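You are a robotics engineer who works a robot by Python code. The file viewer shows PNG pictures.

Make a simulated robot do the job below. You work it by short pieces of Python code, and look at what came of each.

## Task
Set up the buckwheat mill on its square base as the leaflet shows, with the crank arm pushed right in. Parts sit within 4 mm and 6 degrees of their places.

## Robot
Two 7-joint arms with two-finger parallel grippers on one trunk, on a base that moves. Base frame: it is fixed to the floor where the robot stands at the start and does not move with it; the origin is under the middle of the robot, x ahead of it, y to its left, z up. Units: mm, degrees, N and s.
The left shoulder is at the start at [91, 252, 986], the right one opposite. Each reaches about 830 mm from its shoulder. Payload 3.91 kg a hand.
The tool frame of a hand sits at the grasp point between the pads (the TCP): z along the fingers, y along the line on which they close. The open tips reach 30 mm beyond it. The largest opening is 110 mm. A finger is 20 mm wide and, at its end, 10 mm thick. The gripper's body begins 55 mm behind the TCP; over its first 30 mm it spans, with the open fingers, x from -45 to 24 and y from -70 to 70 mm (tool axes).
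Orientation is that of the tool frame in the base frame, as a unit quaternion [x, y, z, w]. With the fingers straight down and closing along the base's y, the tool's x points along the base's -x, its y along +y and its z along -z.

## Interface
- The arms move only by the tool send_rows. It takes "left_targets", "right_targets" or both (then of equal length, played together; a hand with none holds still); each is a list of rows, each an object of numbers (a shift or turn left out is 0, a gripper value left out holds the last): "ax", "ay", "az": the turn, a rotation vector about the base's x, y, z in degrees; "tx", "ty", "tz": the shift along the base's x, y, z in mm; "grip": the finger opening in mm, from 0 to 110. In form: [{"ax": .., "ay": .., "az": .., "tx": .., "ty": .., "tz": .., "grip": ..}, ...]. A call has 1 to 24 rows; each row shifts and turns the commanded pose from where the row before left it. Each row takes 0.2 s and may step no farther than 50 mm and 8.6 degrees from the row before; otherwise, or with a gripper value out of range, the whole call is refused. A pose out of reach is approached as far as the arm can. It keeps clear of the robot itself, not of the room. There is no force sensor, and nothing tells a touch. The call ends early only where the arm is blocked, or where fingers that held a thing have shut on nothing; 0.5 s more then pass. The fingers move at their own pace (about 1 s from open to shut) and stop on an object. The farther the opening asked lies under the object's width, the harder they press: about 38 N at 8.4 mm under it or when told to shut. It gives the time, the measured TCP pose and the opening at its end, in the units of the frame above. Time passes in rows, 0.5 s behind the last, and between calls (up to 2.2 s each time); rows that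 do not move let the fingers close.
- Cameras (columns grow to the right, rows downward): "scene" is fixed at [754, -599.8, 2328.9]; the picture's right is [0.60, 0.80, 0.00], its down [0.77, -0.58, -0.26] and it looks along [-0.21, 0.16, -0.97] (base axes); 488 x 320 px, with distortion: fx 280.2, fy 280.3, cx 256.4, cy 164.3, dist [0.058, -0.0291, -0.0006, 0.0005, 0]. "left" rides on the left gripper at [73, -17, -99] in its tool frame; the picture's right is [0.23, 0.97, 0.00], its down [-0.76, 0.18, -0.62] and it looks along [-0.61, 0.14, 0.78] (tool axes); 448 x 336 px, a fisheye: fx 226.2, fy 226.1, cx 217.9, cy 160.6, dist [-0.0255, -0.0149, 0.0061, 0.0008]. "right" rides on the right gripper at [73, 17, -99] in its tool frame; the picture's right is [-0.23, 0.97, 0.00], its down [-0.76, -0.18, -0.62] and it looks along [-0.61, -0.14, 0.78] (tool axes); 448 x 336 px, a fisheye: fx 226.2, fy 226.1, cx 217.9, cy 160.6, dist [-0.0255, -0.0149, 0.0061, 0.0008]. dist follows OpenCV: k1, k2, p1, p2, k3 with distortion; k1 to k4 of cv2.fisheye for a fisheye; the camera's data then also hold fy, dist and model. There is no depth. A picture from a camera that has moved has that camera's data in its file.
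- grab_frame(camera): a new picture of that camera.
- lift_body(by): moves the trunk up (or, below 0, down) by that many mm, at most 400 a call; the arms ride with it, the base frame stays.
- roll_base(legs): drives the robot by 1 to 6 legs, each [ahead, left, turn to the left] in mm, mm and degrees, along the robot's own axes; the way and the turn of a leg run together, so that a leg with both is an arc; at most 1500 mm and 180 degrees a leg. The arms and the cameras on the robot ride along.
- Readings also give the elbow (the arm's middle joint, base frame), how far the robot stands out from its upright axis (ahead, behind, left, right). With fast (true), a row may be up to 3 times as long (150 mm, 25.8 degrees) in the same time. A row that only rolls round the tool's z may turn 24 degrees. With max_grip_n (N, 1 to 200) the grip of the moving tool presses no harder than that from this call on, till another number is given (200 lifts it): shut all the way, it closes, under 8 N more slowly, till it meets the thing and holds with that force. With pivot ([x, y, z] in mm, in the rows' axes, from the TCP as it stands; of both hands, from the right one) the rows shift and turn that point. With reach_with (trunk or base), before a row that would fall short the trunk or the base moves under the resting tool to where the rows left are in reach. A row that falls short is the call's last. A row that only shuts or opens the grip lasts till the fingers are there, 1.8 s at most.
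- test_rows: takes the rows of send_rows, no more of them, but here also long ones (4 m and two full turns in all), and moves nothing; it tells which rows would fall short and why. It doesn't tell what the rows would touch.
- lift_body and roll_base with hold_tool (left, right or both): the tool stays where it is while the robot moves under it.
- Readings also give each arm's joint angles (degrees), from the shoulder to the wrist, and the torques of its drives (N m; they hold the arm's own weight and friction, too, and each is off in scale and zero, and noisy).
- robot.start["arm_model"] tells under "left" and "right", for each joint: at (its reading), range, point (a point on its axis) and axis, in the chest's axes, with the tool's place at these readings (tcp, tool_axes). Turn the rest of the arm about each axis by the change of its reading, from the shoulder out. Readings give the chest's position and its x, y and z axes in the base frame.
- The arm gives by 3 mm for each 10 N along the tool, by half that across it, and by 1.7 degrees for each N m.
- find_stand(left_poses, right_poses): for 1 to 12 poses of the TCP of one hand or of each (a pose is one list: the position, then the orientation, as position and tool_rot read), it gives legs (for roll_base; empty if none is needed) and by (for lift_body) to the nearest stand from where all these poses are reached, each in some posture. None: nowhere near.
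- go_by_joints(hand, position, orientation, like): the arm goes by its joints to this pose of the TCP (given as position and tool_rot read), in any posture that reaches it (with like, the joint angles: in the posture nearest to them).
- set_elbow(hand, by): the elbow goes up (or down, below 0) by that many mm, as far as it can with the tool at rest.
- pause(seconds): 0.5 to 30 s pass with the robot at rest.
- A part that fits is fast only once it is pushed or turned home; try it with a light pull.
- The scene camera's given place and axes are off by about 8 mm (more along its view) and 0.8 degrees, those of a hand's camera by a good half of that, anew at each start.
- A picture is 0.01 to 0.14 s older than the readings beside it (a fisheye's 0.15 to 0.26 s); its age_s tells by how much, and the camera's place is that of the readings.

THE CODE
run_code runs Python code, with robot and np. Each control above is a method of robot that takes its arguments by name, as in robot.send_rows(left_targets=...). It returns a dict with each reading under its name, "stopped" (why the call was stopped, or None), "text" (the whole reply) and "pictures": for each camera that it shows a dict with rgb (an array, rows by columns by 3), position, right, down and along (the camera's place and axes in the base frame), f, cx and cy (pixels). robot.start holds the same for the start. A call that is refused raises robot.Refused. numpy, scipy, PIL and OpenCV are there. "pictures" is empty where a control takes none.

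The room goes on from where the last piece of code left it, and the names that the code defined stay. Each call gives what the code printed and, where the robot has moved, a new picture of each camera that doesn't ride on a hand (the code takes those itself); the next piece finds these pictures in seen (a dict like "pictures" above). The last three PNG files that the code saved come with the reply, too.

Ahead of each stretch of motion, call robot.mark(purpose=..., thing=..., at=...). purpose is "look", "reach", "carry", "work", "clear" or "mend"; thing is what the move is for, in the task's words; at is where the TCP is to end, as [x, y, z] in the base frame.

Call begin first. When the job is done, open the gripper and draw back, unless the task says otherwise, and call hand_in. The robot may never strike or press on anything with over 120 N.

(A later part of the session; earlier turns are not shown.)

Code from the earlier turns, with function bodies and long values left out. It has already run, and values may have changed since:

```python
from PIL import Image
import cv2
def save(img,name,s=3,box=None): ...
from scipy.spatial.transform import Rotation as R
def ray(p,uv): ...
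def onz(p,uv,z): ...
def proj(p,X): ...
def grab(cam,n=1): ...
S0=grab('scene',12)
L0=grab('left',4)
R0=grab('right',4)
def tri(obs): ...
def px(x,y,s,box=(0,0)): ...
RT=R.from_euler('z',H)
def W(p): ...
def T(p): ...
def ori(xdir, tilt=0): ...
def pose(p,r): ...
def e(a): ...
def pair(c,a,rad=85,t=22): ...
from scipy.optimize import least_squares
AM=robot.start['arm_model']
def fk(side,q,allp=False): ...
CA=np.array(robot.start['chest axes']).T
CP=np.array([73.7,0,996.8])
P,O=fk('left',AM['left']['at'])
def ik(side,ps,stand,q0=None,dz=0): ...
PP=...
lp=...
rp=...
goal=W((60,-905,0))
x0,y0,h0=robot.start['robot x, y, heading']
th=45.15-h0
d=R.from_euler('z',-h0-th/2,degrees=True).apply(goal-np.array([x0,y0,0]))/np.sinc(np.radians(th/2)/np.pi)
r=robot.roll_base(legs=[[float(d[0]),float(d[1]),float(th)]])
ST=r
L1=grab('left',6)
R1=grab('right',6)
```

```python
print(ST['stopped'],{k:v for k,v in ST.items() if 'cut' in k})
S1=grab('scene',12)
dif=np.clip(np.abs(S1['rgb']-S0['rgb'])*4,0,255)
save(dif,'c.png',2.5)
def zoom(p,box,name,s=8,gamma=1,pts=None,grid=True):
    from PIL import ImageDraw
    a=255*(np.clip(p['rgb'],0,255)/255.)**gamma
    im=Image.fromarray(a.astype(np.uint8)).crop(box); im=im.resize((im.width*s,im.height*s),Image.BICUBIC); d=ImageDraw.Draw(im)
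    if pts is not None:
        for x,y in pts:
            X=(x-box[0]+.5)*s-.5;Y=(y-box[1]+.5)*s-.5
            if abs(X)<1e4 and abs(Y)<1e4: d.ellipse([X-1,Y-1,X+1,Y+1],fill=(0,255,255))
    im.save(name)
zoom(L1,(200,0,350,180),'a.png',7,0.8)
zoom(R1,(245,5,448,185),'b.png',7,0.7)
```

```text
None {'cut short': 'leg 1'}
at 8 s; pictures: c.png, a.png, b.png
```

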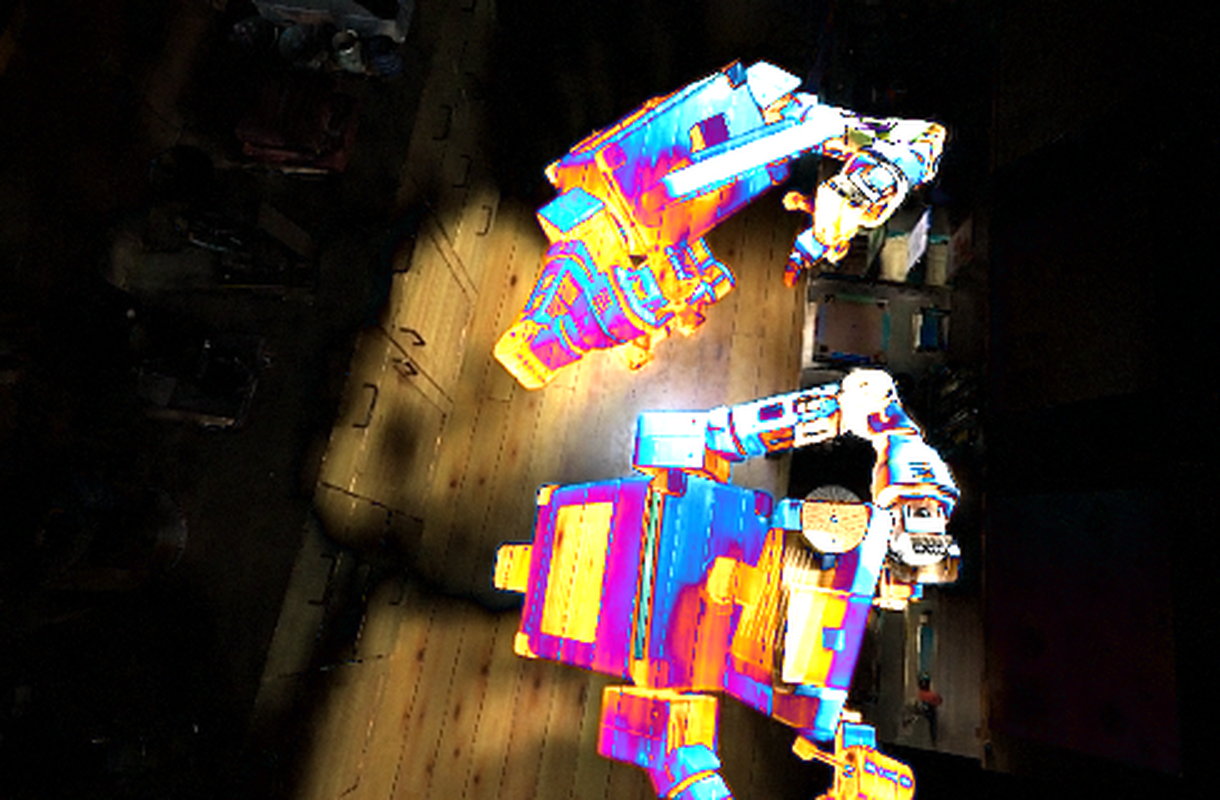

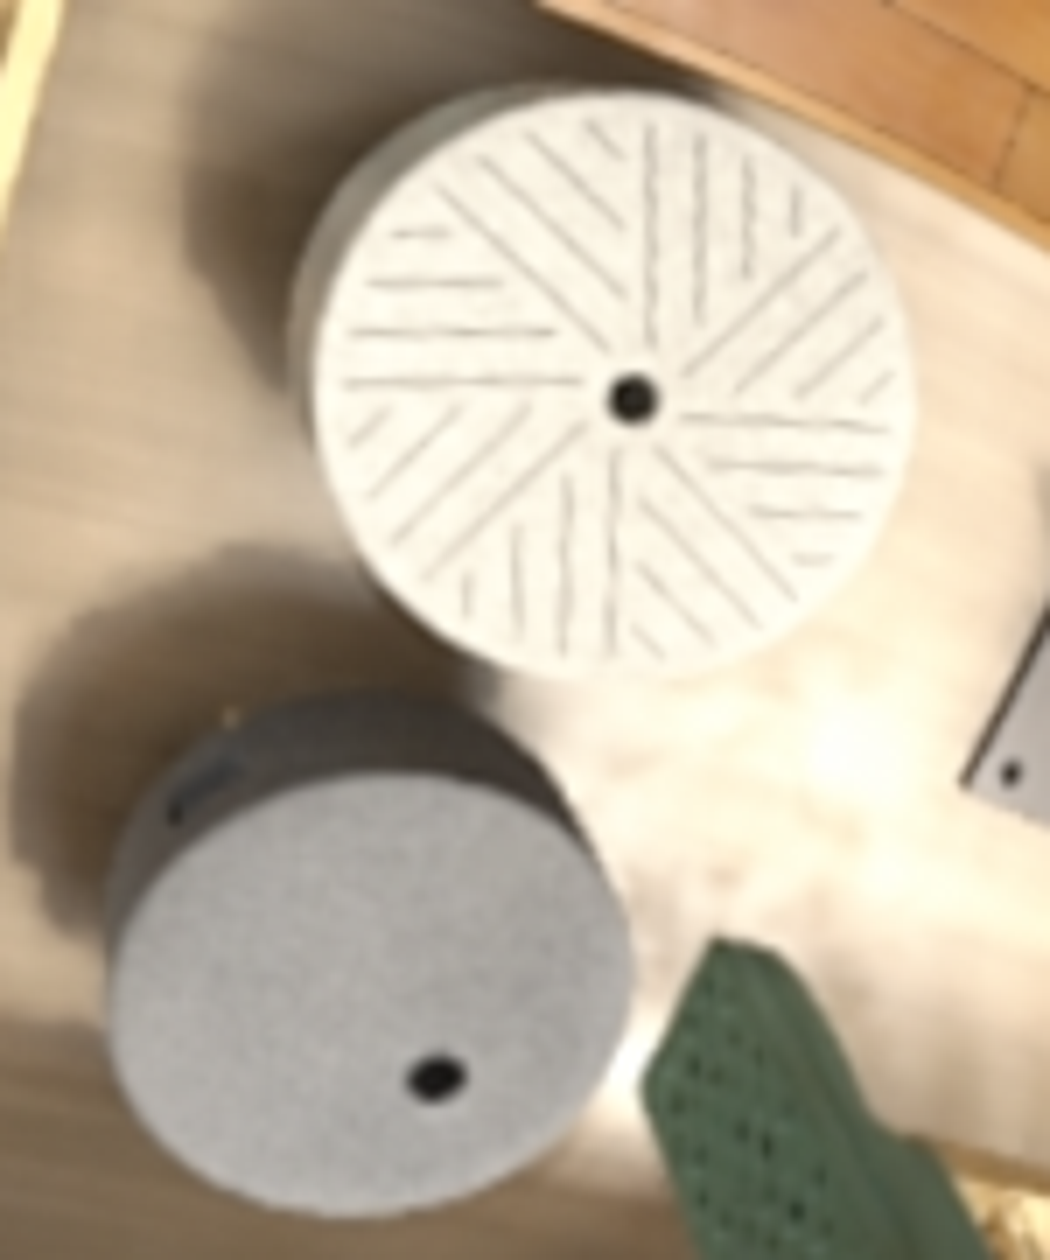

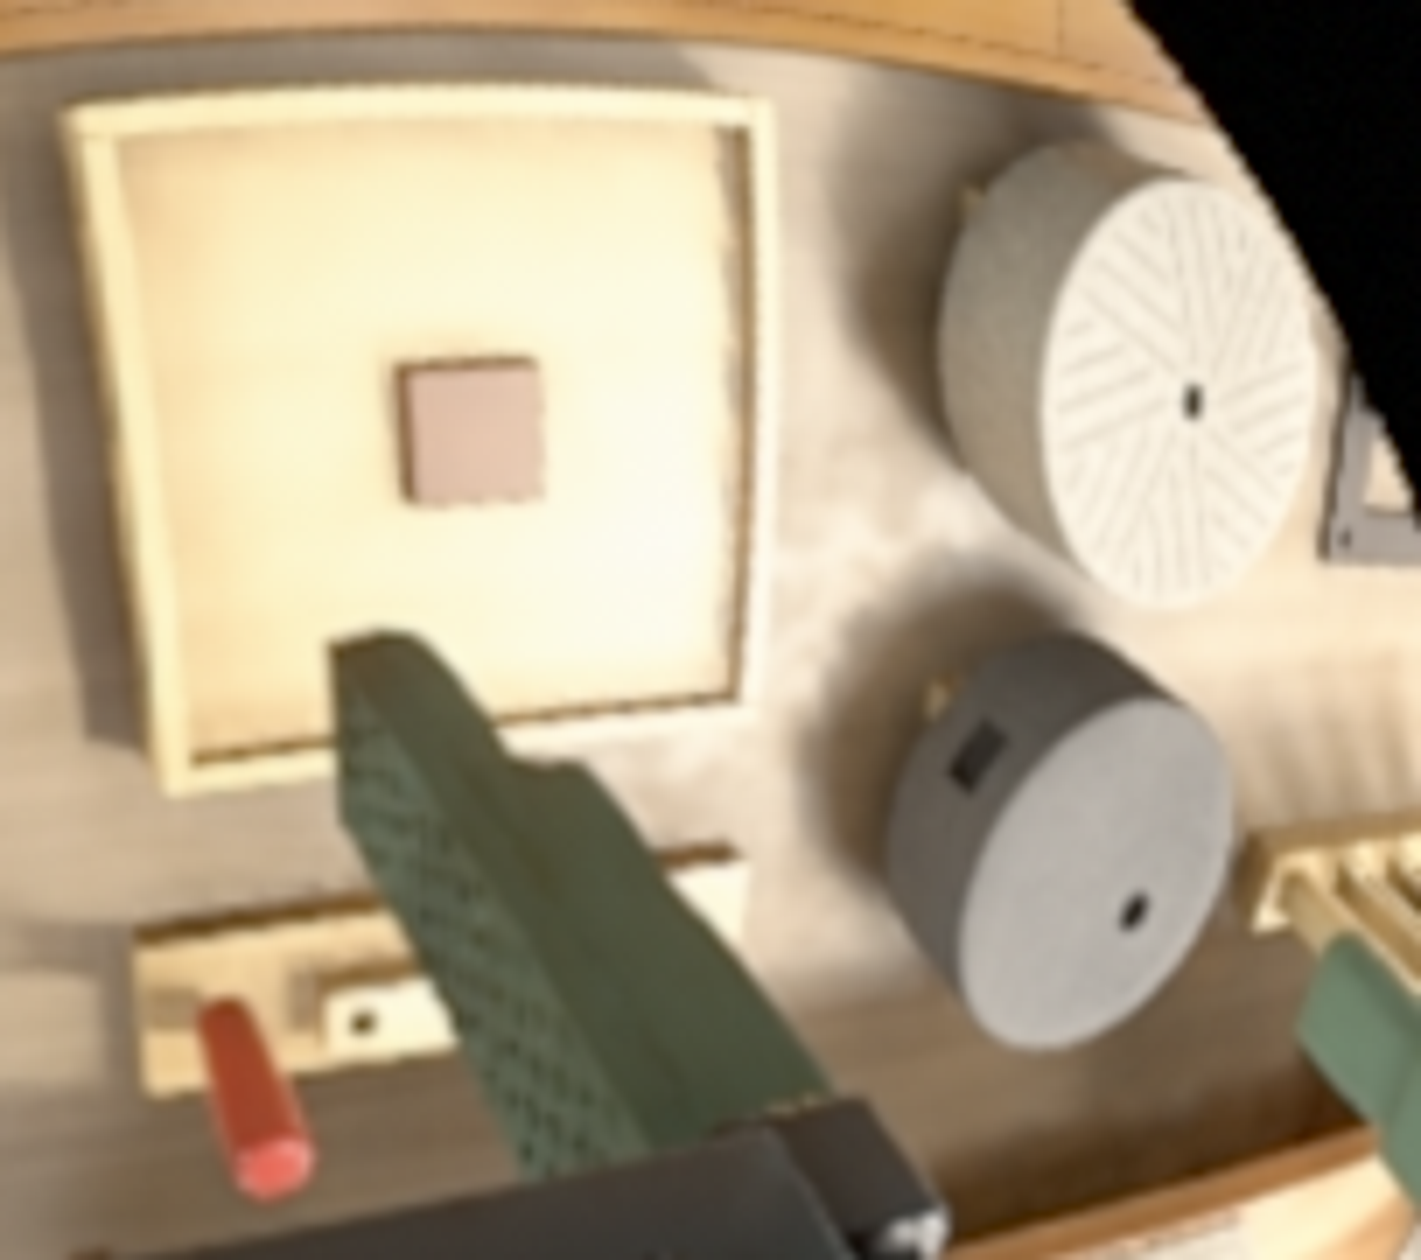

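```python
zoom(L1,(65,0,215,150),'a.png',8,1.8)
zoom(R1,(245,5,365,185),'b.png',7,2.0)
for p,k in((L1,'left'),(R1,'right')):
    rr=R.from_quat(ST[k+'_tool_rot']); print(rr.inv().apply(p['position']-np.array(ST[k+'_position'])), rr.inv().apply([p['right'],p['down'],p['along']]))
for p,k in((L0,'left'),(R0,'right')):
    rr=R.from_quat(robot.start[k+'_tool_rot']); print(rr.inv().apply(p['position']-np.array(robot.start[k+'_position'])))
def blob(p,uv,rad=5,dark=True):
    g=p['rgb'].mean(2); x,y=uv
    for i in range(3):
        yy,xx=np.mgrid[:g.shape[0],:g.shape[1]]; d=np.hypot(xx-x,yy-y); m=d<=rad; bg=np.median(g[(d>rad)&(d<rad+1.5)])
        w=np.clip((bg-g) if dark else (g-bg),0,None)*m; w[w<w.max()*.15]=0; x=(w*xx).sum()/w.sum(); y=(w*yy).sum()/w.sum()
    return (x,y)
wl=blob(L1,px(632,398,7,(200,0)),6);wr=blob(R1,px(1192,400,7,(245,5)),4);ws=blob(S0,px(371,247,11,(300,185)),3)
fl=blob(L1,px(436,1078,7,(200,0)),7);fr=blob(R1,px(1133,912,7,(245,5)),5);fs=blob(S0,px(775,257,11,(300,185)),3)
for o in ([(L1,wl),(R1,wr)],[(L1,fl),(R1,fr)],[(L1,wl),(R1,wr),(S0,ws)],[(L1,fl),(R1,fr),(S0,fs)]):
    X,er=tri(o);print(T(X).round(1),er)
```

```text
[ 72.78732577 -16.83880065 -98.3       ] [[ 0.22772658  0.97365656  0.0006    ]
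 [-0.76170113  0.1785799  -0.6229    ]
 [-0.60668548  0.14135724  0.7823    ]]
[ 72.96726094  15.84862237 -98.8       ] [[-0.22707287  0.97392347 -0.0008    ]
 [-0.76199368 -0.17817374 -0.6226    ]
 [-0.60653028 -0.14089345  0.7825    ]]
[ 71.6        -17.8951644  -97.56440484]
[ 73.36805323  16.04676805 -98.3       ]
[ 468.3 -717.   829.8] [np.float64(1.4), np.float64(1.4)]
[ 663.  -692.4  823.8] [np.float64(1.0), np.float64(1.0)]
[ 470.5 -729.2  845.7] [np.float64(8.4), np.float64(6.0), np.float64(10.8)]
[ 664.4 -699.6  829.7] [np.float64(6.2), np.float64(6.6), np.float64(12.3)]
at 8 s; pictures: a.png, b.png
```

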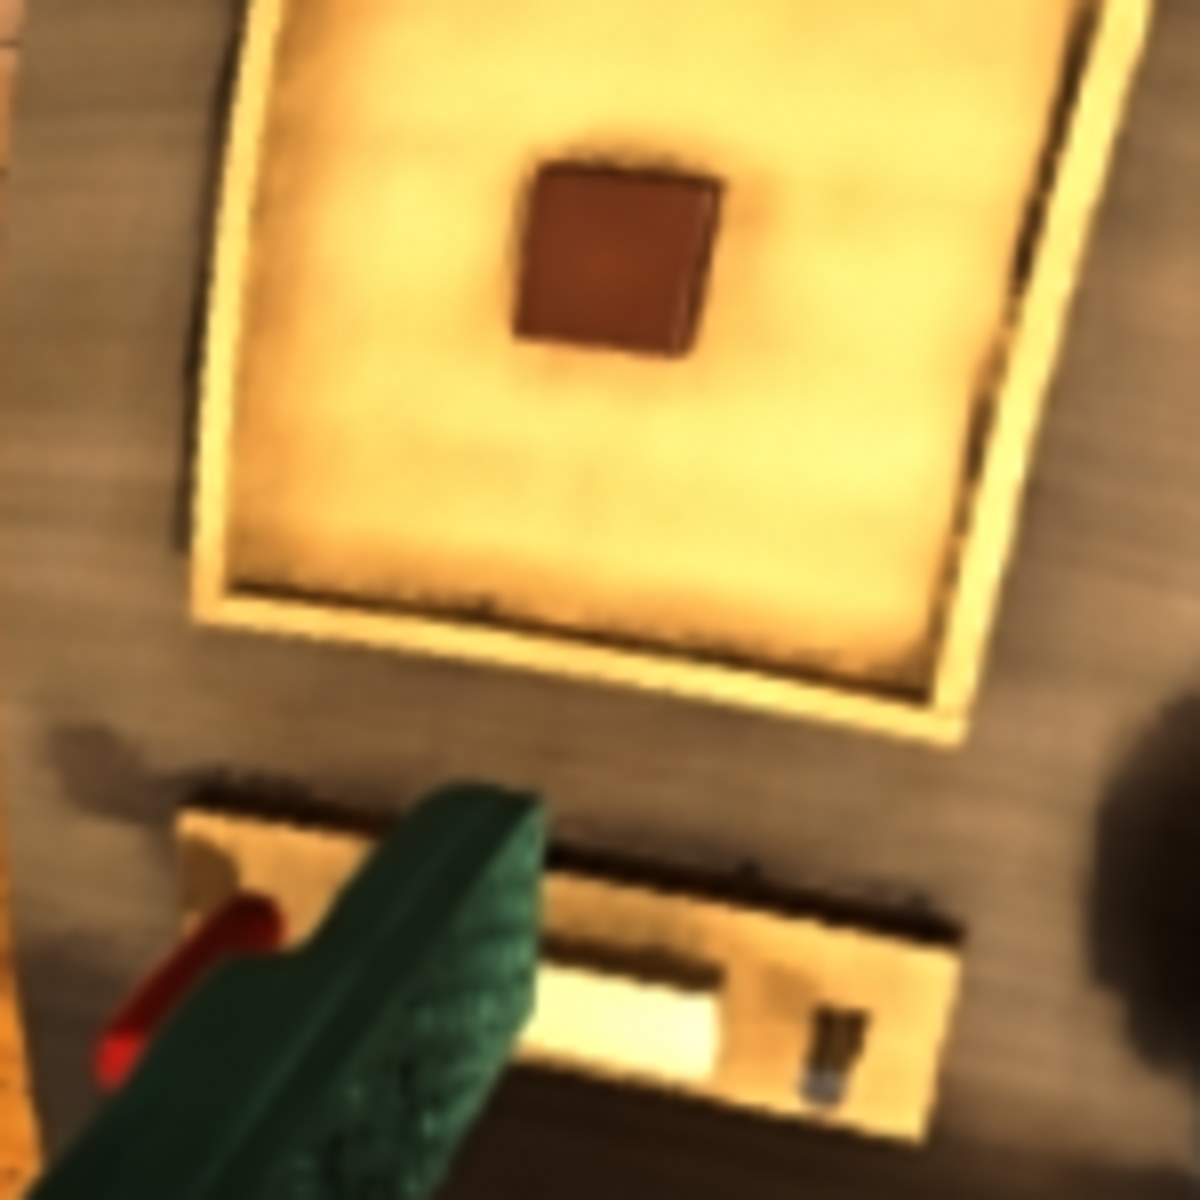

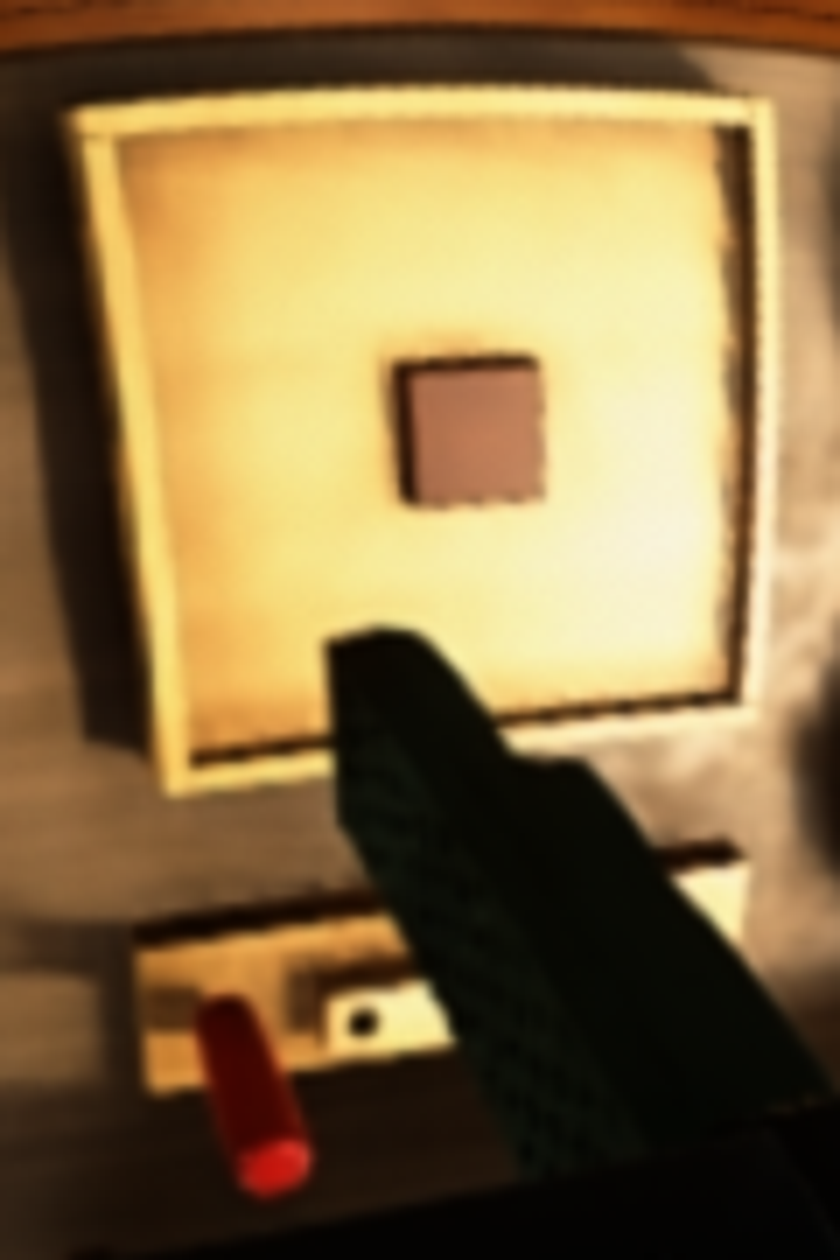

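```python
a=lambda x,y:(L1,px(x,y,8,(65,0))); b=lambda x,y:(R1,px(x,y,7,(245,5))); c=lambda x,y:(L1,px(x,y,7,(200,0)))
F=dict(rimFR=[a(193,620),b(166,799)],rimFL=[a(962,748),b(760,722)],inFR=[a(224,596),b(190,766)],inFL=[a(930,708),b(742,700)],
 bossFR=[a(512,336),b(420,506)],bossFL=[a(672,357),b(547,500)],bossNR=[a(533,175),b(410,372)],bossNL=[a(703,193),b(541,366)],
 rackNR=[a(176,810),b(136,946)],rackNL=[a(962,948),b(749,858)],htop=[a(115,1070),b(273,1168)],sock=[c(202,793),b(978,757)],frame=[c(1010,773),b(1344,538)],bat=[c(230,712),b(936,680)])
for k,o in F.items():
    X,er=tri(o);print(k,T(X).round(1),er)
def ortho(p,z,ur,vr,s,name=None,gamma=1,grid=20):
    # picture: up = +u, left = +v
    us=np.arange(ur[1],ur[0],-1/s); vs=np.arange(vr[1],vr[0],-1/s); V,U=np.meshgrid(vs,us)
    uv=proj(p,W(np.stack([U.ravel(),V.ravel(),np.full(U.size,z)],1))).astype(np.float32)
    im=cv2.remap(p['rgb'].astype(np.float32),uv[:,0].reshape(U.shape),uv[:,1].reshape(U.shape),cv2.INTER_CUBIC)
    im=(255*(np.clip(im,0,255)/255)**gamma).astype(np.uint8); raw=im.copy()
    if grid:
        ov=im.copy()
        for u in range(int(np.ceil(ur[0]/grid))*grid,int(ur[1]),grid):
            y=int(round((ur[1]-u)*s));cv2.line(ov,(0,y),(im.shape[1],y),(0,200,255),1)
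        for v in range(int(np.ceil(vr[0]/grid))*grid,int(vr[1]),grid):
            x=int(round((vr[1]-v)*s));cv2.line(ov,(x,0),(x,im.shape[0]),(0,200,255),1)
        im=cv2.addWeighted(ov,.35,im,.65,0)
        for u in range(int(np.ceil(ur[0]/grid))*grid,int(ur[1]),grid): cv2.putText(im,str(u),(2,int(round((ur[1]-u)*s))-2),0,.4,(0,255,0))
        for v in range(int(np.ceil(vr[0]/grid))*grid,int(vr[1]),grid): cv2.putText(im,str(-v),(int(round((vr[1]-v)*s))+1,12),0,.4,(0,255,0))
    if name: Image.fromarray(im).save(name)
    return im
ortho(L1,828,(380,750),(-820,-620),3.2,'a.png',1.3)
ortho(L1,775,(370,800),(-1140,-450),2,'b.png',1.3)
ortho(R1,775,(370,800),(-1140,-450),2,'c.png',1.3);
```

```text
rimFR [  584.8 -1057.5   801.7] [np.float64(1.1), np.float64(1.1)]
rimFL [ 588.9 -864.   794.3] [np.float64(0.9), np.float64(0.9)]
inFR [  577.9 -1049.6   799.3] [np.float64(1.9), np.float64(1.9)]
inFL [ 579.9 -872.8  796.1] [np.float64(1.1), np.float64(1.1)]
bossFR [ 508.4 -980.5  800.4] [np.float64(0.7), np.float64(0.7)]
bossFL [ 509.2 -943.3  800.7] [np.float64(0.2), np.float64(0.2)]
bossNR [ 471.3 -981.3  801.4] [np.float64(0.8), np.float64(0.8)]
bossNL [ 471.9 -943.4  799.8] [np.float64(0.4), np.float64(0.4)]
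rackNR [  642.1 -1069.    789.7] [np.float64(2.8), np.float64(2.8)]
rackNL [ 646.3 -854.6  782.8] [np.float64(1.1), np.float64(1.1)]
htop [  668.5 -1045.1   867.7] [np.float64(3.2), np.float64(3.2)]
sock [ 602.4 -778.5  807.4] [np.float64(1.2), np.float64(1.2)]
frame [ 538.1 -524.6  765.4] [np.float64(1.5), np.float64(1.5)]
bat [ 593.7 -771.2  768.9] [np.float64(1.1), np.float64(1.1)]
at 8 s; pictures: a.png, b.png, c.png
```

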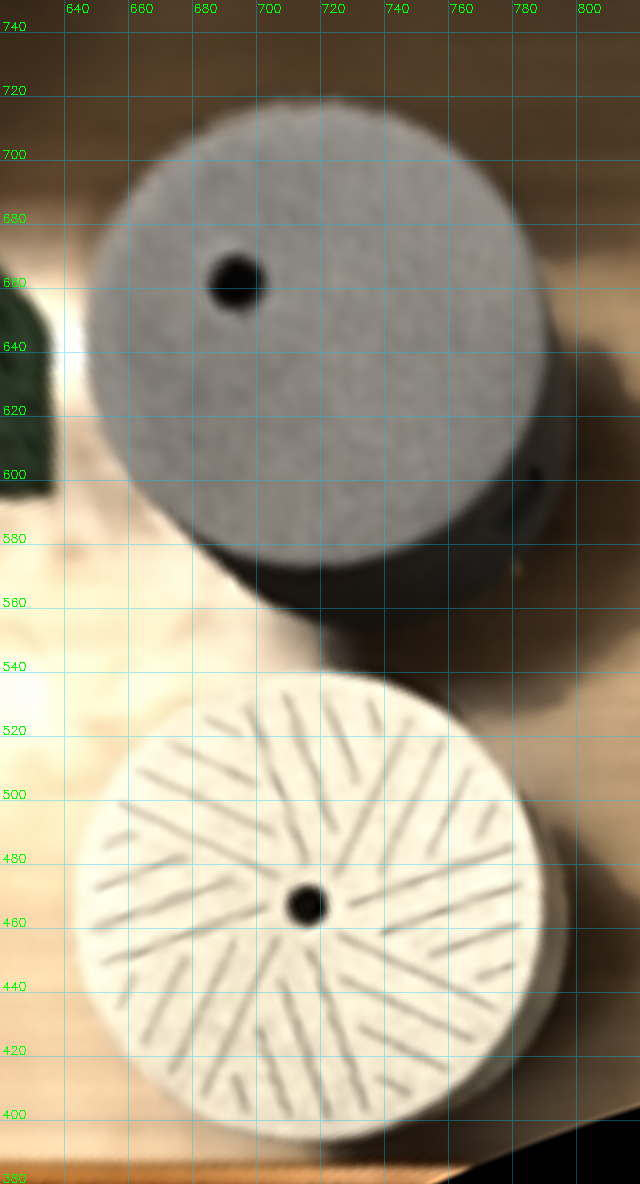

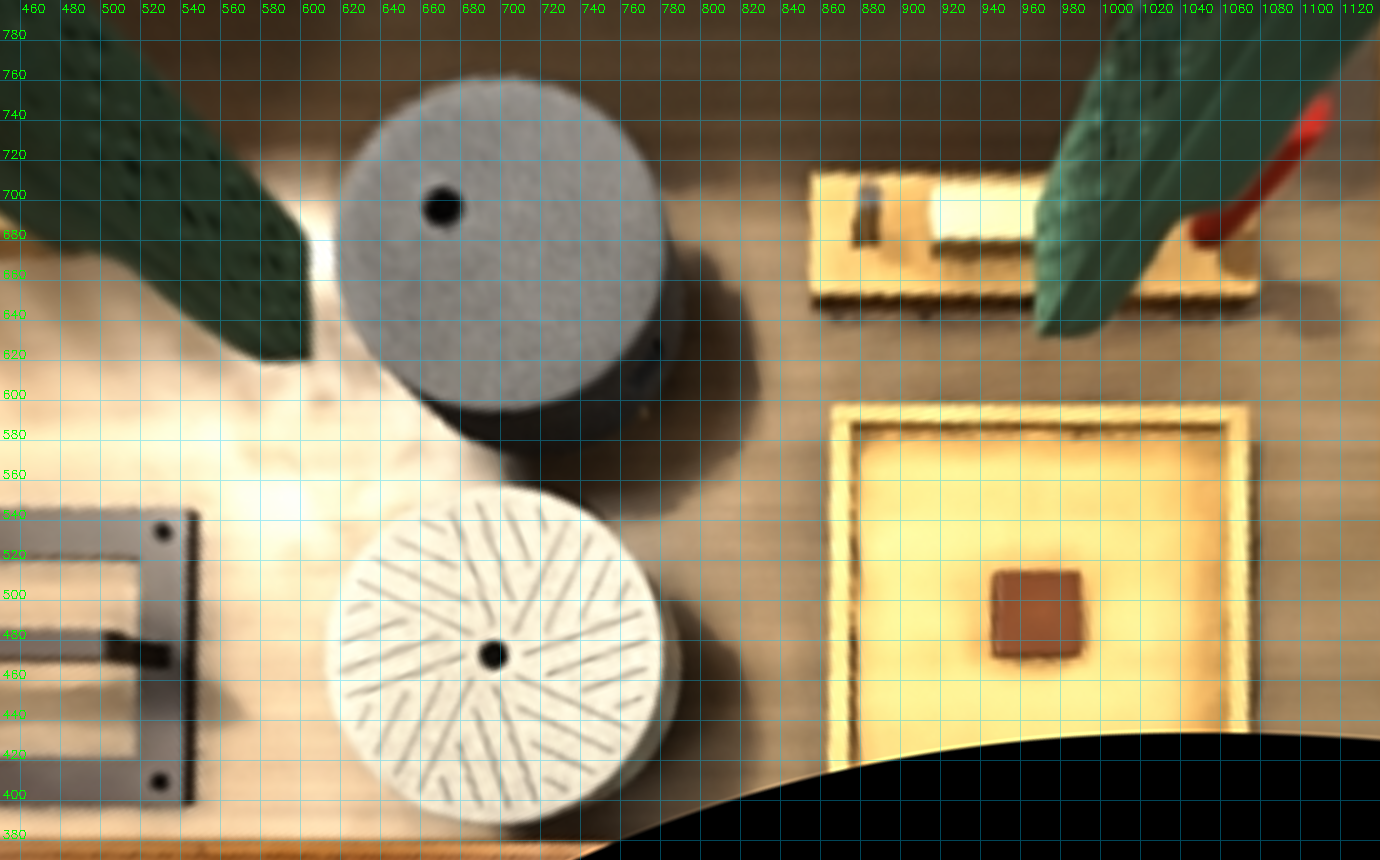

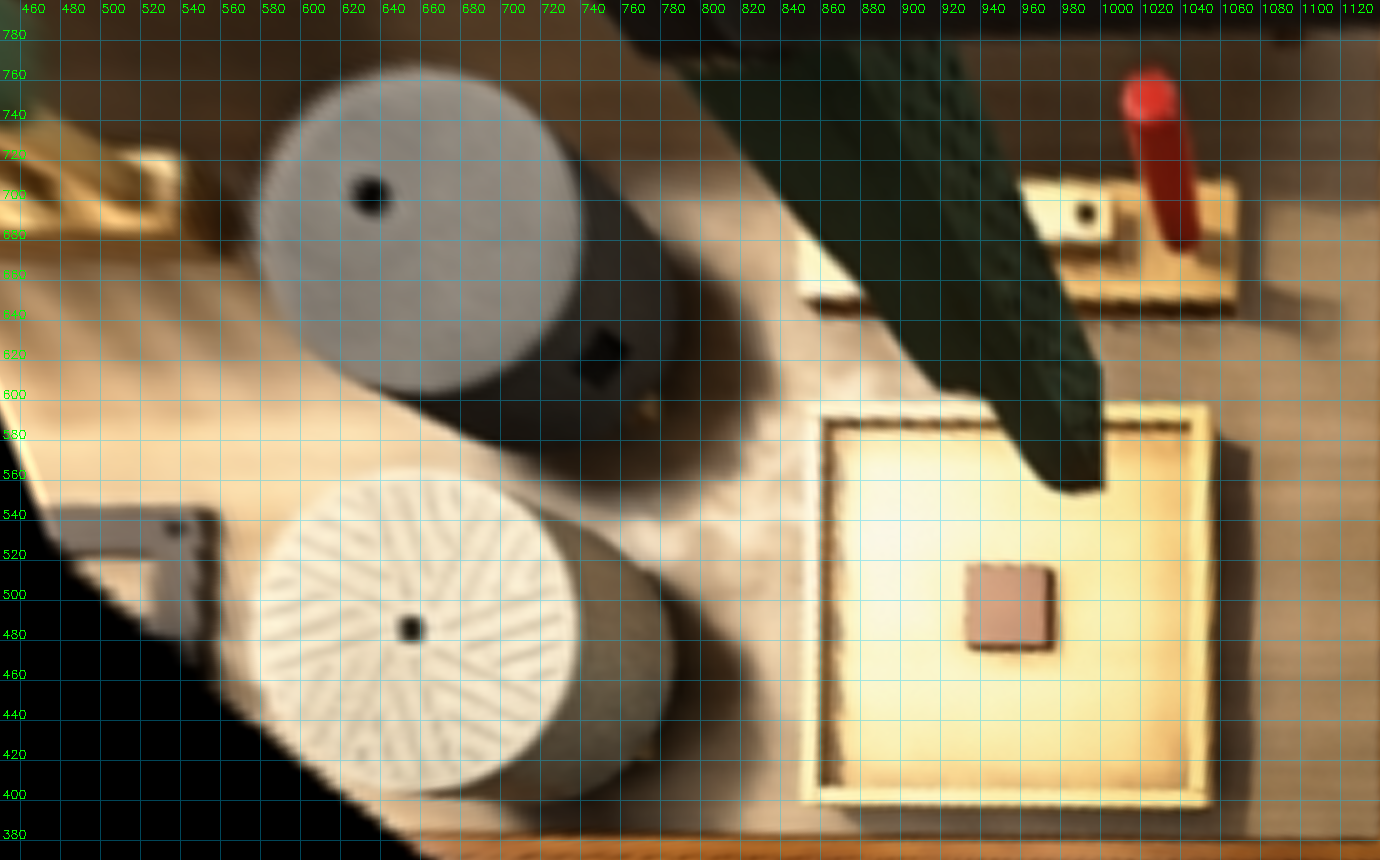

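```python
def tool2w(st,side,P): return R.from_quat(st[side+'_tool_rot']).apply(np.array(P,float))+np.array(st[side+'_position'])
CAMP={'left':np.array([73,-17,-99.]),'right':np.array([73,17,-99.])}
def camax(side):
    s=1 if side=='left' else -1
    M=np.array([[s*.2272,.9738,0],[-.7618,s*.178,-.6228],[-.6066,s*.1412,.7824]]); return R.from_matrix(M).as_matrix()
def toolcam(p,side):
    q=dict(p); q['position']=CAMP[side]; q['right'],q['down'],q['along']=camax(side); return q
def fing(w):
    P=[]
    for s in(1,-1):
        for z in np.arange(-30,31,5): P+=[(10,s*w/2,z),(-10,s*w/2,z)]
        for x in np.arange(-10,11,5): P+=[(x,s*w/2,30)]
        P+=[(10,s*(w/2+5),30),(10,s*(w/2+10),30)]
    return np.array(P)
zoom(L1,(40,80,380,240),'a.png',4,0.7,proj(toolcam(L1,'left'),fing(110)))
zoom(R1,(40,80,380,240),'b.png',4,0.7,proj(toolcam(R1,'right'),fing(110)))
def circ(c,r,z,n=90,a0=0,a1=360):
    a=np.radians(np.linspace(a0,a1,n,endpoint=False)); return np.stack([c[0]+r*np.cos(a),c[1]+r*np.sin(a),np.full(n,z)],1)
pts=np.vstack([circ((468.3,-717),72.5,829.8),circ((468.3,-717),72.5,772),circ((648,-718),72.5,824),circ((648,-718),72.5,772)])
zoom(R1,(360,5,448,165),'c.png',7,0.7,proj(R1,W(pts)))
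```

```text
at 8 s; pictures: a.png, b.png, c.png
```

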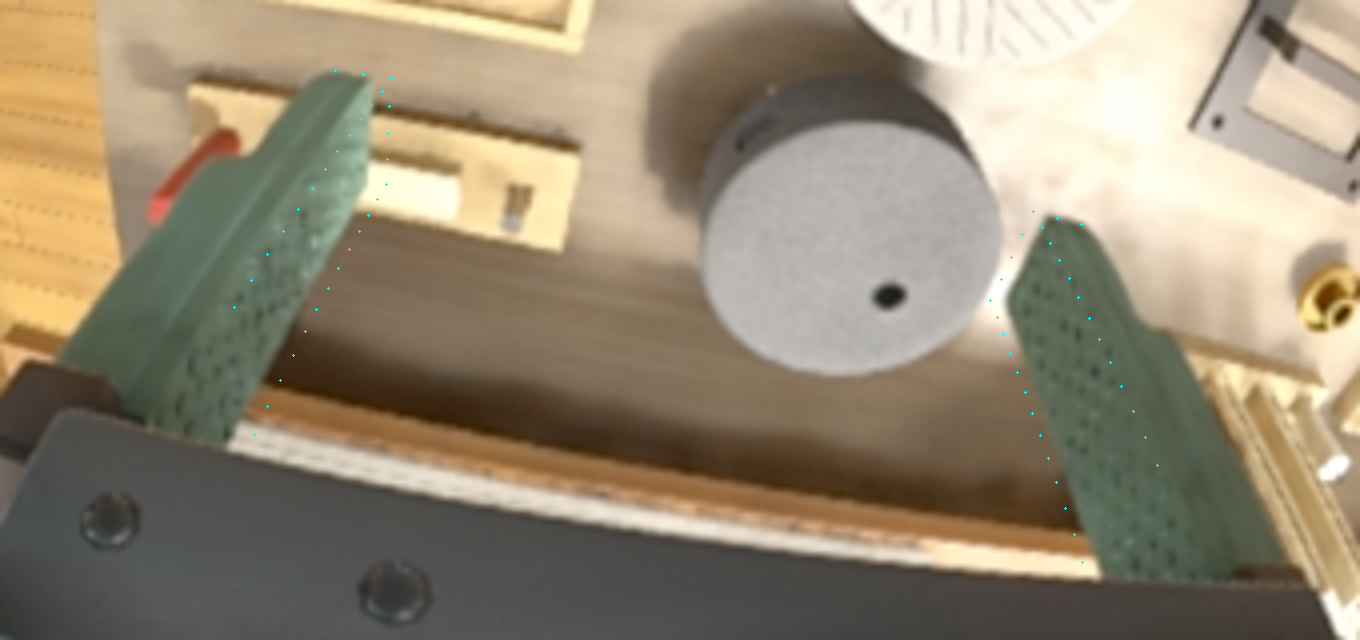

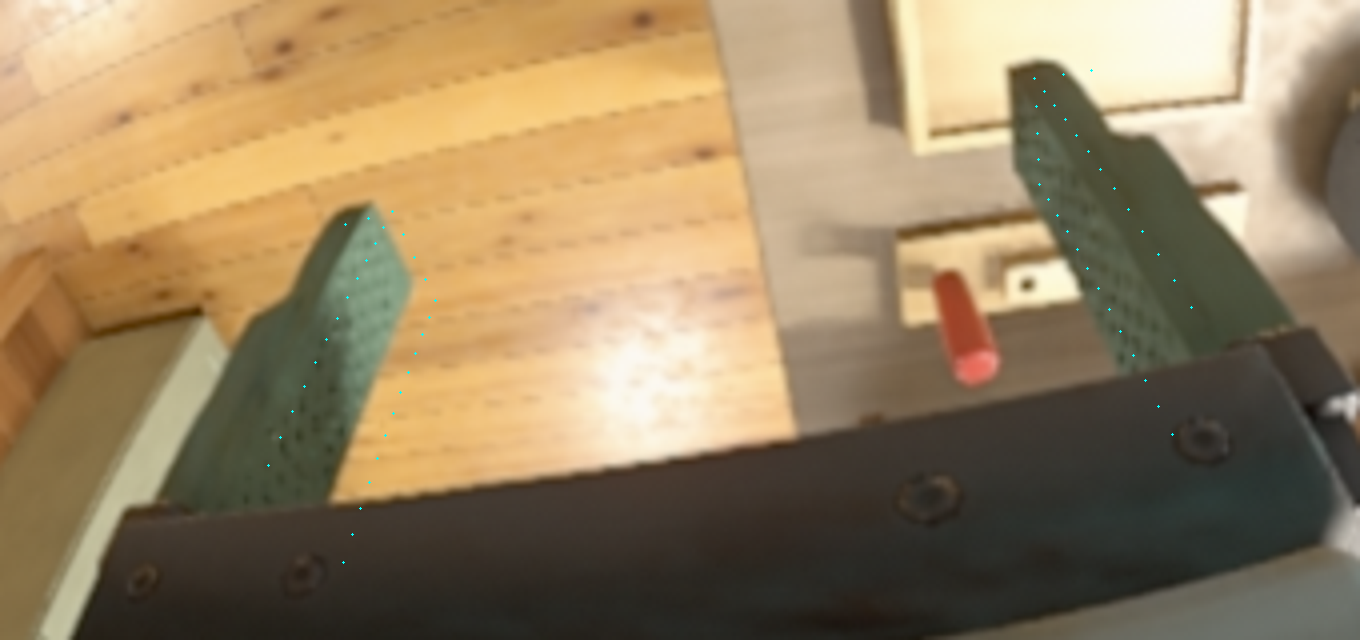

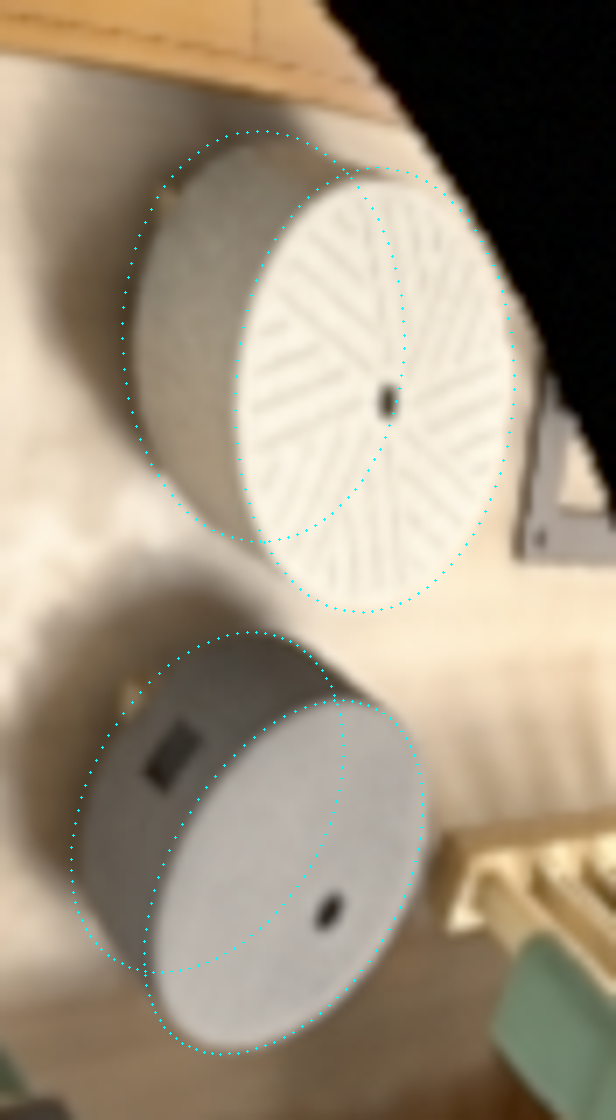

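```python
from scipy.interpolate import PchipInterpolator
from scipy.spatial.transform import Slerp
CMD={s:[T(ST[s+'_position']),R.from_quat(ST[s+'_tool_rot'])] for s in('left','right')}
PAR={s:np.r_[CMD[s][0],181.5,0,110] for s in CMD}   # u,v,z,yaw,tilt,grip
def ease(n): 
    t=np.arange(1,n+1)/n; return t-0.6*np.sin(2*np.pi*t)/(2*np.pi)
def spline(side,wps,n,ts=None):
    P=np.vstack([PAR[side]]+[np.array(w,float) for w in wps])
    if ts is None:
        d=np.linalg.norm(np.diff(P,axis=0)*[1,1,1,2,2,.3],axis=1)+1e-6; ts=np.cumsum(d)/d.sum()
    return PchipInterpolator(np.r_[0,ts],P)(ease(n))
def mkrows(side,seq):
    p,r=CMD[side]; rows=[]; g=PAR[side][5]
    for q in seq:
        r2=ori(q[3],q[4]); d=W(q[:3]-p); a=(r2*r.inv()).as_rotvec(degrees=True)
        row=dict(tx=d[0],ty=d[1],tz=d[2],ax=a[0],ay=a[1],az=a[2])
        if abs(q[5]-g)>1e-6: row['grip']=float(np.clip(q[5],0,110)); g=q[5]
        rows.append({k:float(v) for k,v in row.items()}); p,r=np.array(q[:3]),r2
    return rows,p,r
def state(side,st=None):
    st=st or ST; p=T(st[side+'_position']); r=R.from_quat(st[side+'_tool_rot'])
    return p,r
def report():
    for s in('left','right'):
        p,r=state(s); print(s,p.round(1),'err',(p-CMD[s][0]).round(1),'rot',T((r*CMD[s][1].inv()).as_rotvec(degrees=True)).round(2),'open',ST[s+'_opening'],'q',ST[s+'_joint angles'],'tq',ST[s+'_joint torques'],'el',T(ST[s+'_elbow']).round())
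    print('t',ST['time'],'stopped',ST['stopped'],'chest',T(ST['chest position']).round(1),{k:v for k,v in ST.items() if k not in robot.start})
LOG=[]
def go(L=None,Rr=None,test=False,**kw):
    global ST
    args={};ends={}
    for s,seq in(('left',L),('right',Rr)):
        if seq is not None:
            seq=np.array(seq,float); rows,p,r=mkrows(s,seq); args[s+'_targets']=rows; ends[s]=(p,r,seq[-1].copy())
    if test: return robot.test_rows(**args)['text']
    ST=robot.send_rows(**args,**kw)
    for s,(p,r,q) in ends.items(): CMD[s]=[p,r];PAR[s]=q
    LOG.append(({k:v for k,v in ST.items() if k!='pictures'},{s:list(CMD[s]) for s in CMD}))
    report()
V={'L1':dict(L1,side='left'),'R1':dict(R1,side='right')}
def shot(name,n=6):
    side={'L':'left','R':'right'}[name[0]]; p=grab(side,n); p['side']=side; p['st']={k:v for k,v in ST.items() if k!='pictures'}; V[name]=p; return p
def hold(c,a,rad,z,t=25,g=80):
    c=np.array([c[0],c[1],z]); return np.r_[c+rad*e(a),a+180,t,g],np.r_[c-rad*e(a),a,t,g]
l2,r2=hold((468,-717),90,100,890); l3,r3=hold((468,-717),90,72,827)
l1=[490,-670,1000,230,14,95]; r1=[462,-985,985,130,14,95]
print(go(spline('left',[l1,l2,l3],24,[.45,.8,1]),spline('right',[r1,r2,r3],24,[.45,.8,1]),test=True))
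```

```text
every row is in reach
at 8 s; pictures: scene
```

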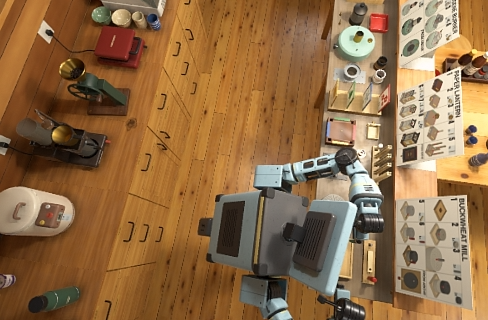

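```python
def mark(purpose,thing,p): robot.mark(purpose=purpose,thing=thing,at=[float(x) for x in W(p[:3])])
mark('reach','lower millstone',r3)
go(spline('left',[l1],11),spline('right',[r1],11))
shot('L2');shot('R2')
go(spline('left',[l2],9),spline('right',[r2],9))
shot('L3');shot('R3')
def side2(a,b,name,s=2): save(np.hstack([V[a]['rgb'],V[b]['rgb']]),name,s)
side2('L2','R2','a.png');side2('L3','R3','b.png')
```

```text
left [ 491.1 -668.7  997.5] err [ 1.1  1.3 -2.5] rot [-0.23  0.09  0.09] open 96.2 q [145.3, 52.3, -77.6, 111.6, -54.9, 104.2, -62.8] tq [14.03, -2.41, 7.44, -0.95, 0.03, -0.08, 0.04] el [ 369. -392. 1065.]
right [ 461.1 -983.9  985.1] err [-0.9  1.1  0.1] rot [-0.32 -0.12  0.02] open 96.0 q [151.9, 37.0, -85.0, 116.4, -52.5, 89.0, -45.4] tq [13.16, -0.6, 7.06, -3.14, 0.26, -0.19, -0.03] el [  435. -1318.  1111.]
t 10.2 stopped None chest [ 151.4 -895.3  998. ] {"left joints allow a turn about the tool's z of": [110.0, -240.0], "right joints allow a turn about the tool's z of": [220.0, -140.0]}
left [ 468.  -616.3  888.3] err [ 0.   0.7 -1.7] rot [-0.03 -0.22 -0.03] open 79.2 q [132.7, 77.2, -81.7, 128.4, -64.3, 80.8, -39.2] tq [9.97, -2.01, 7.56, -0.39, 0.26, -0.17, -0.04] el [ 252. -321. 1001.]
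right [ 466.8 -816.9  889.5] err [-1.2  0.1 -0.5] rot [ 0.19  0.19 -0.19] open 78.9 q [149.5, 16.1, -98.4, 115.5, -74.3, 54.5, 9.2] tq [14.31, 1.79, 7.73, -2.33, -0.09, -0.37, -0.07] el [  481. -1200.  1111.]
t 12.7 stopped None chest [ 151.5 -895.2  997.6] {"left joints allow a turn about the tool's z of": [130.0, -210.0], "right joints allow a turn about the tool's z of": [170.0, -180.0]}
at 13 s; pictures: scene, a.png, b.png
```

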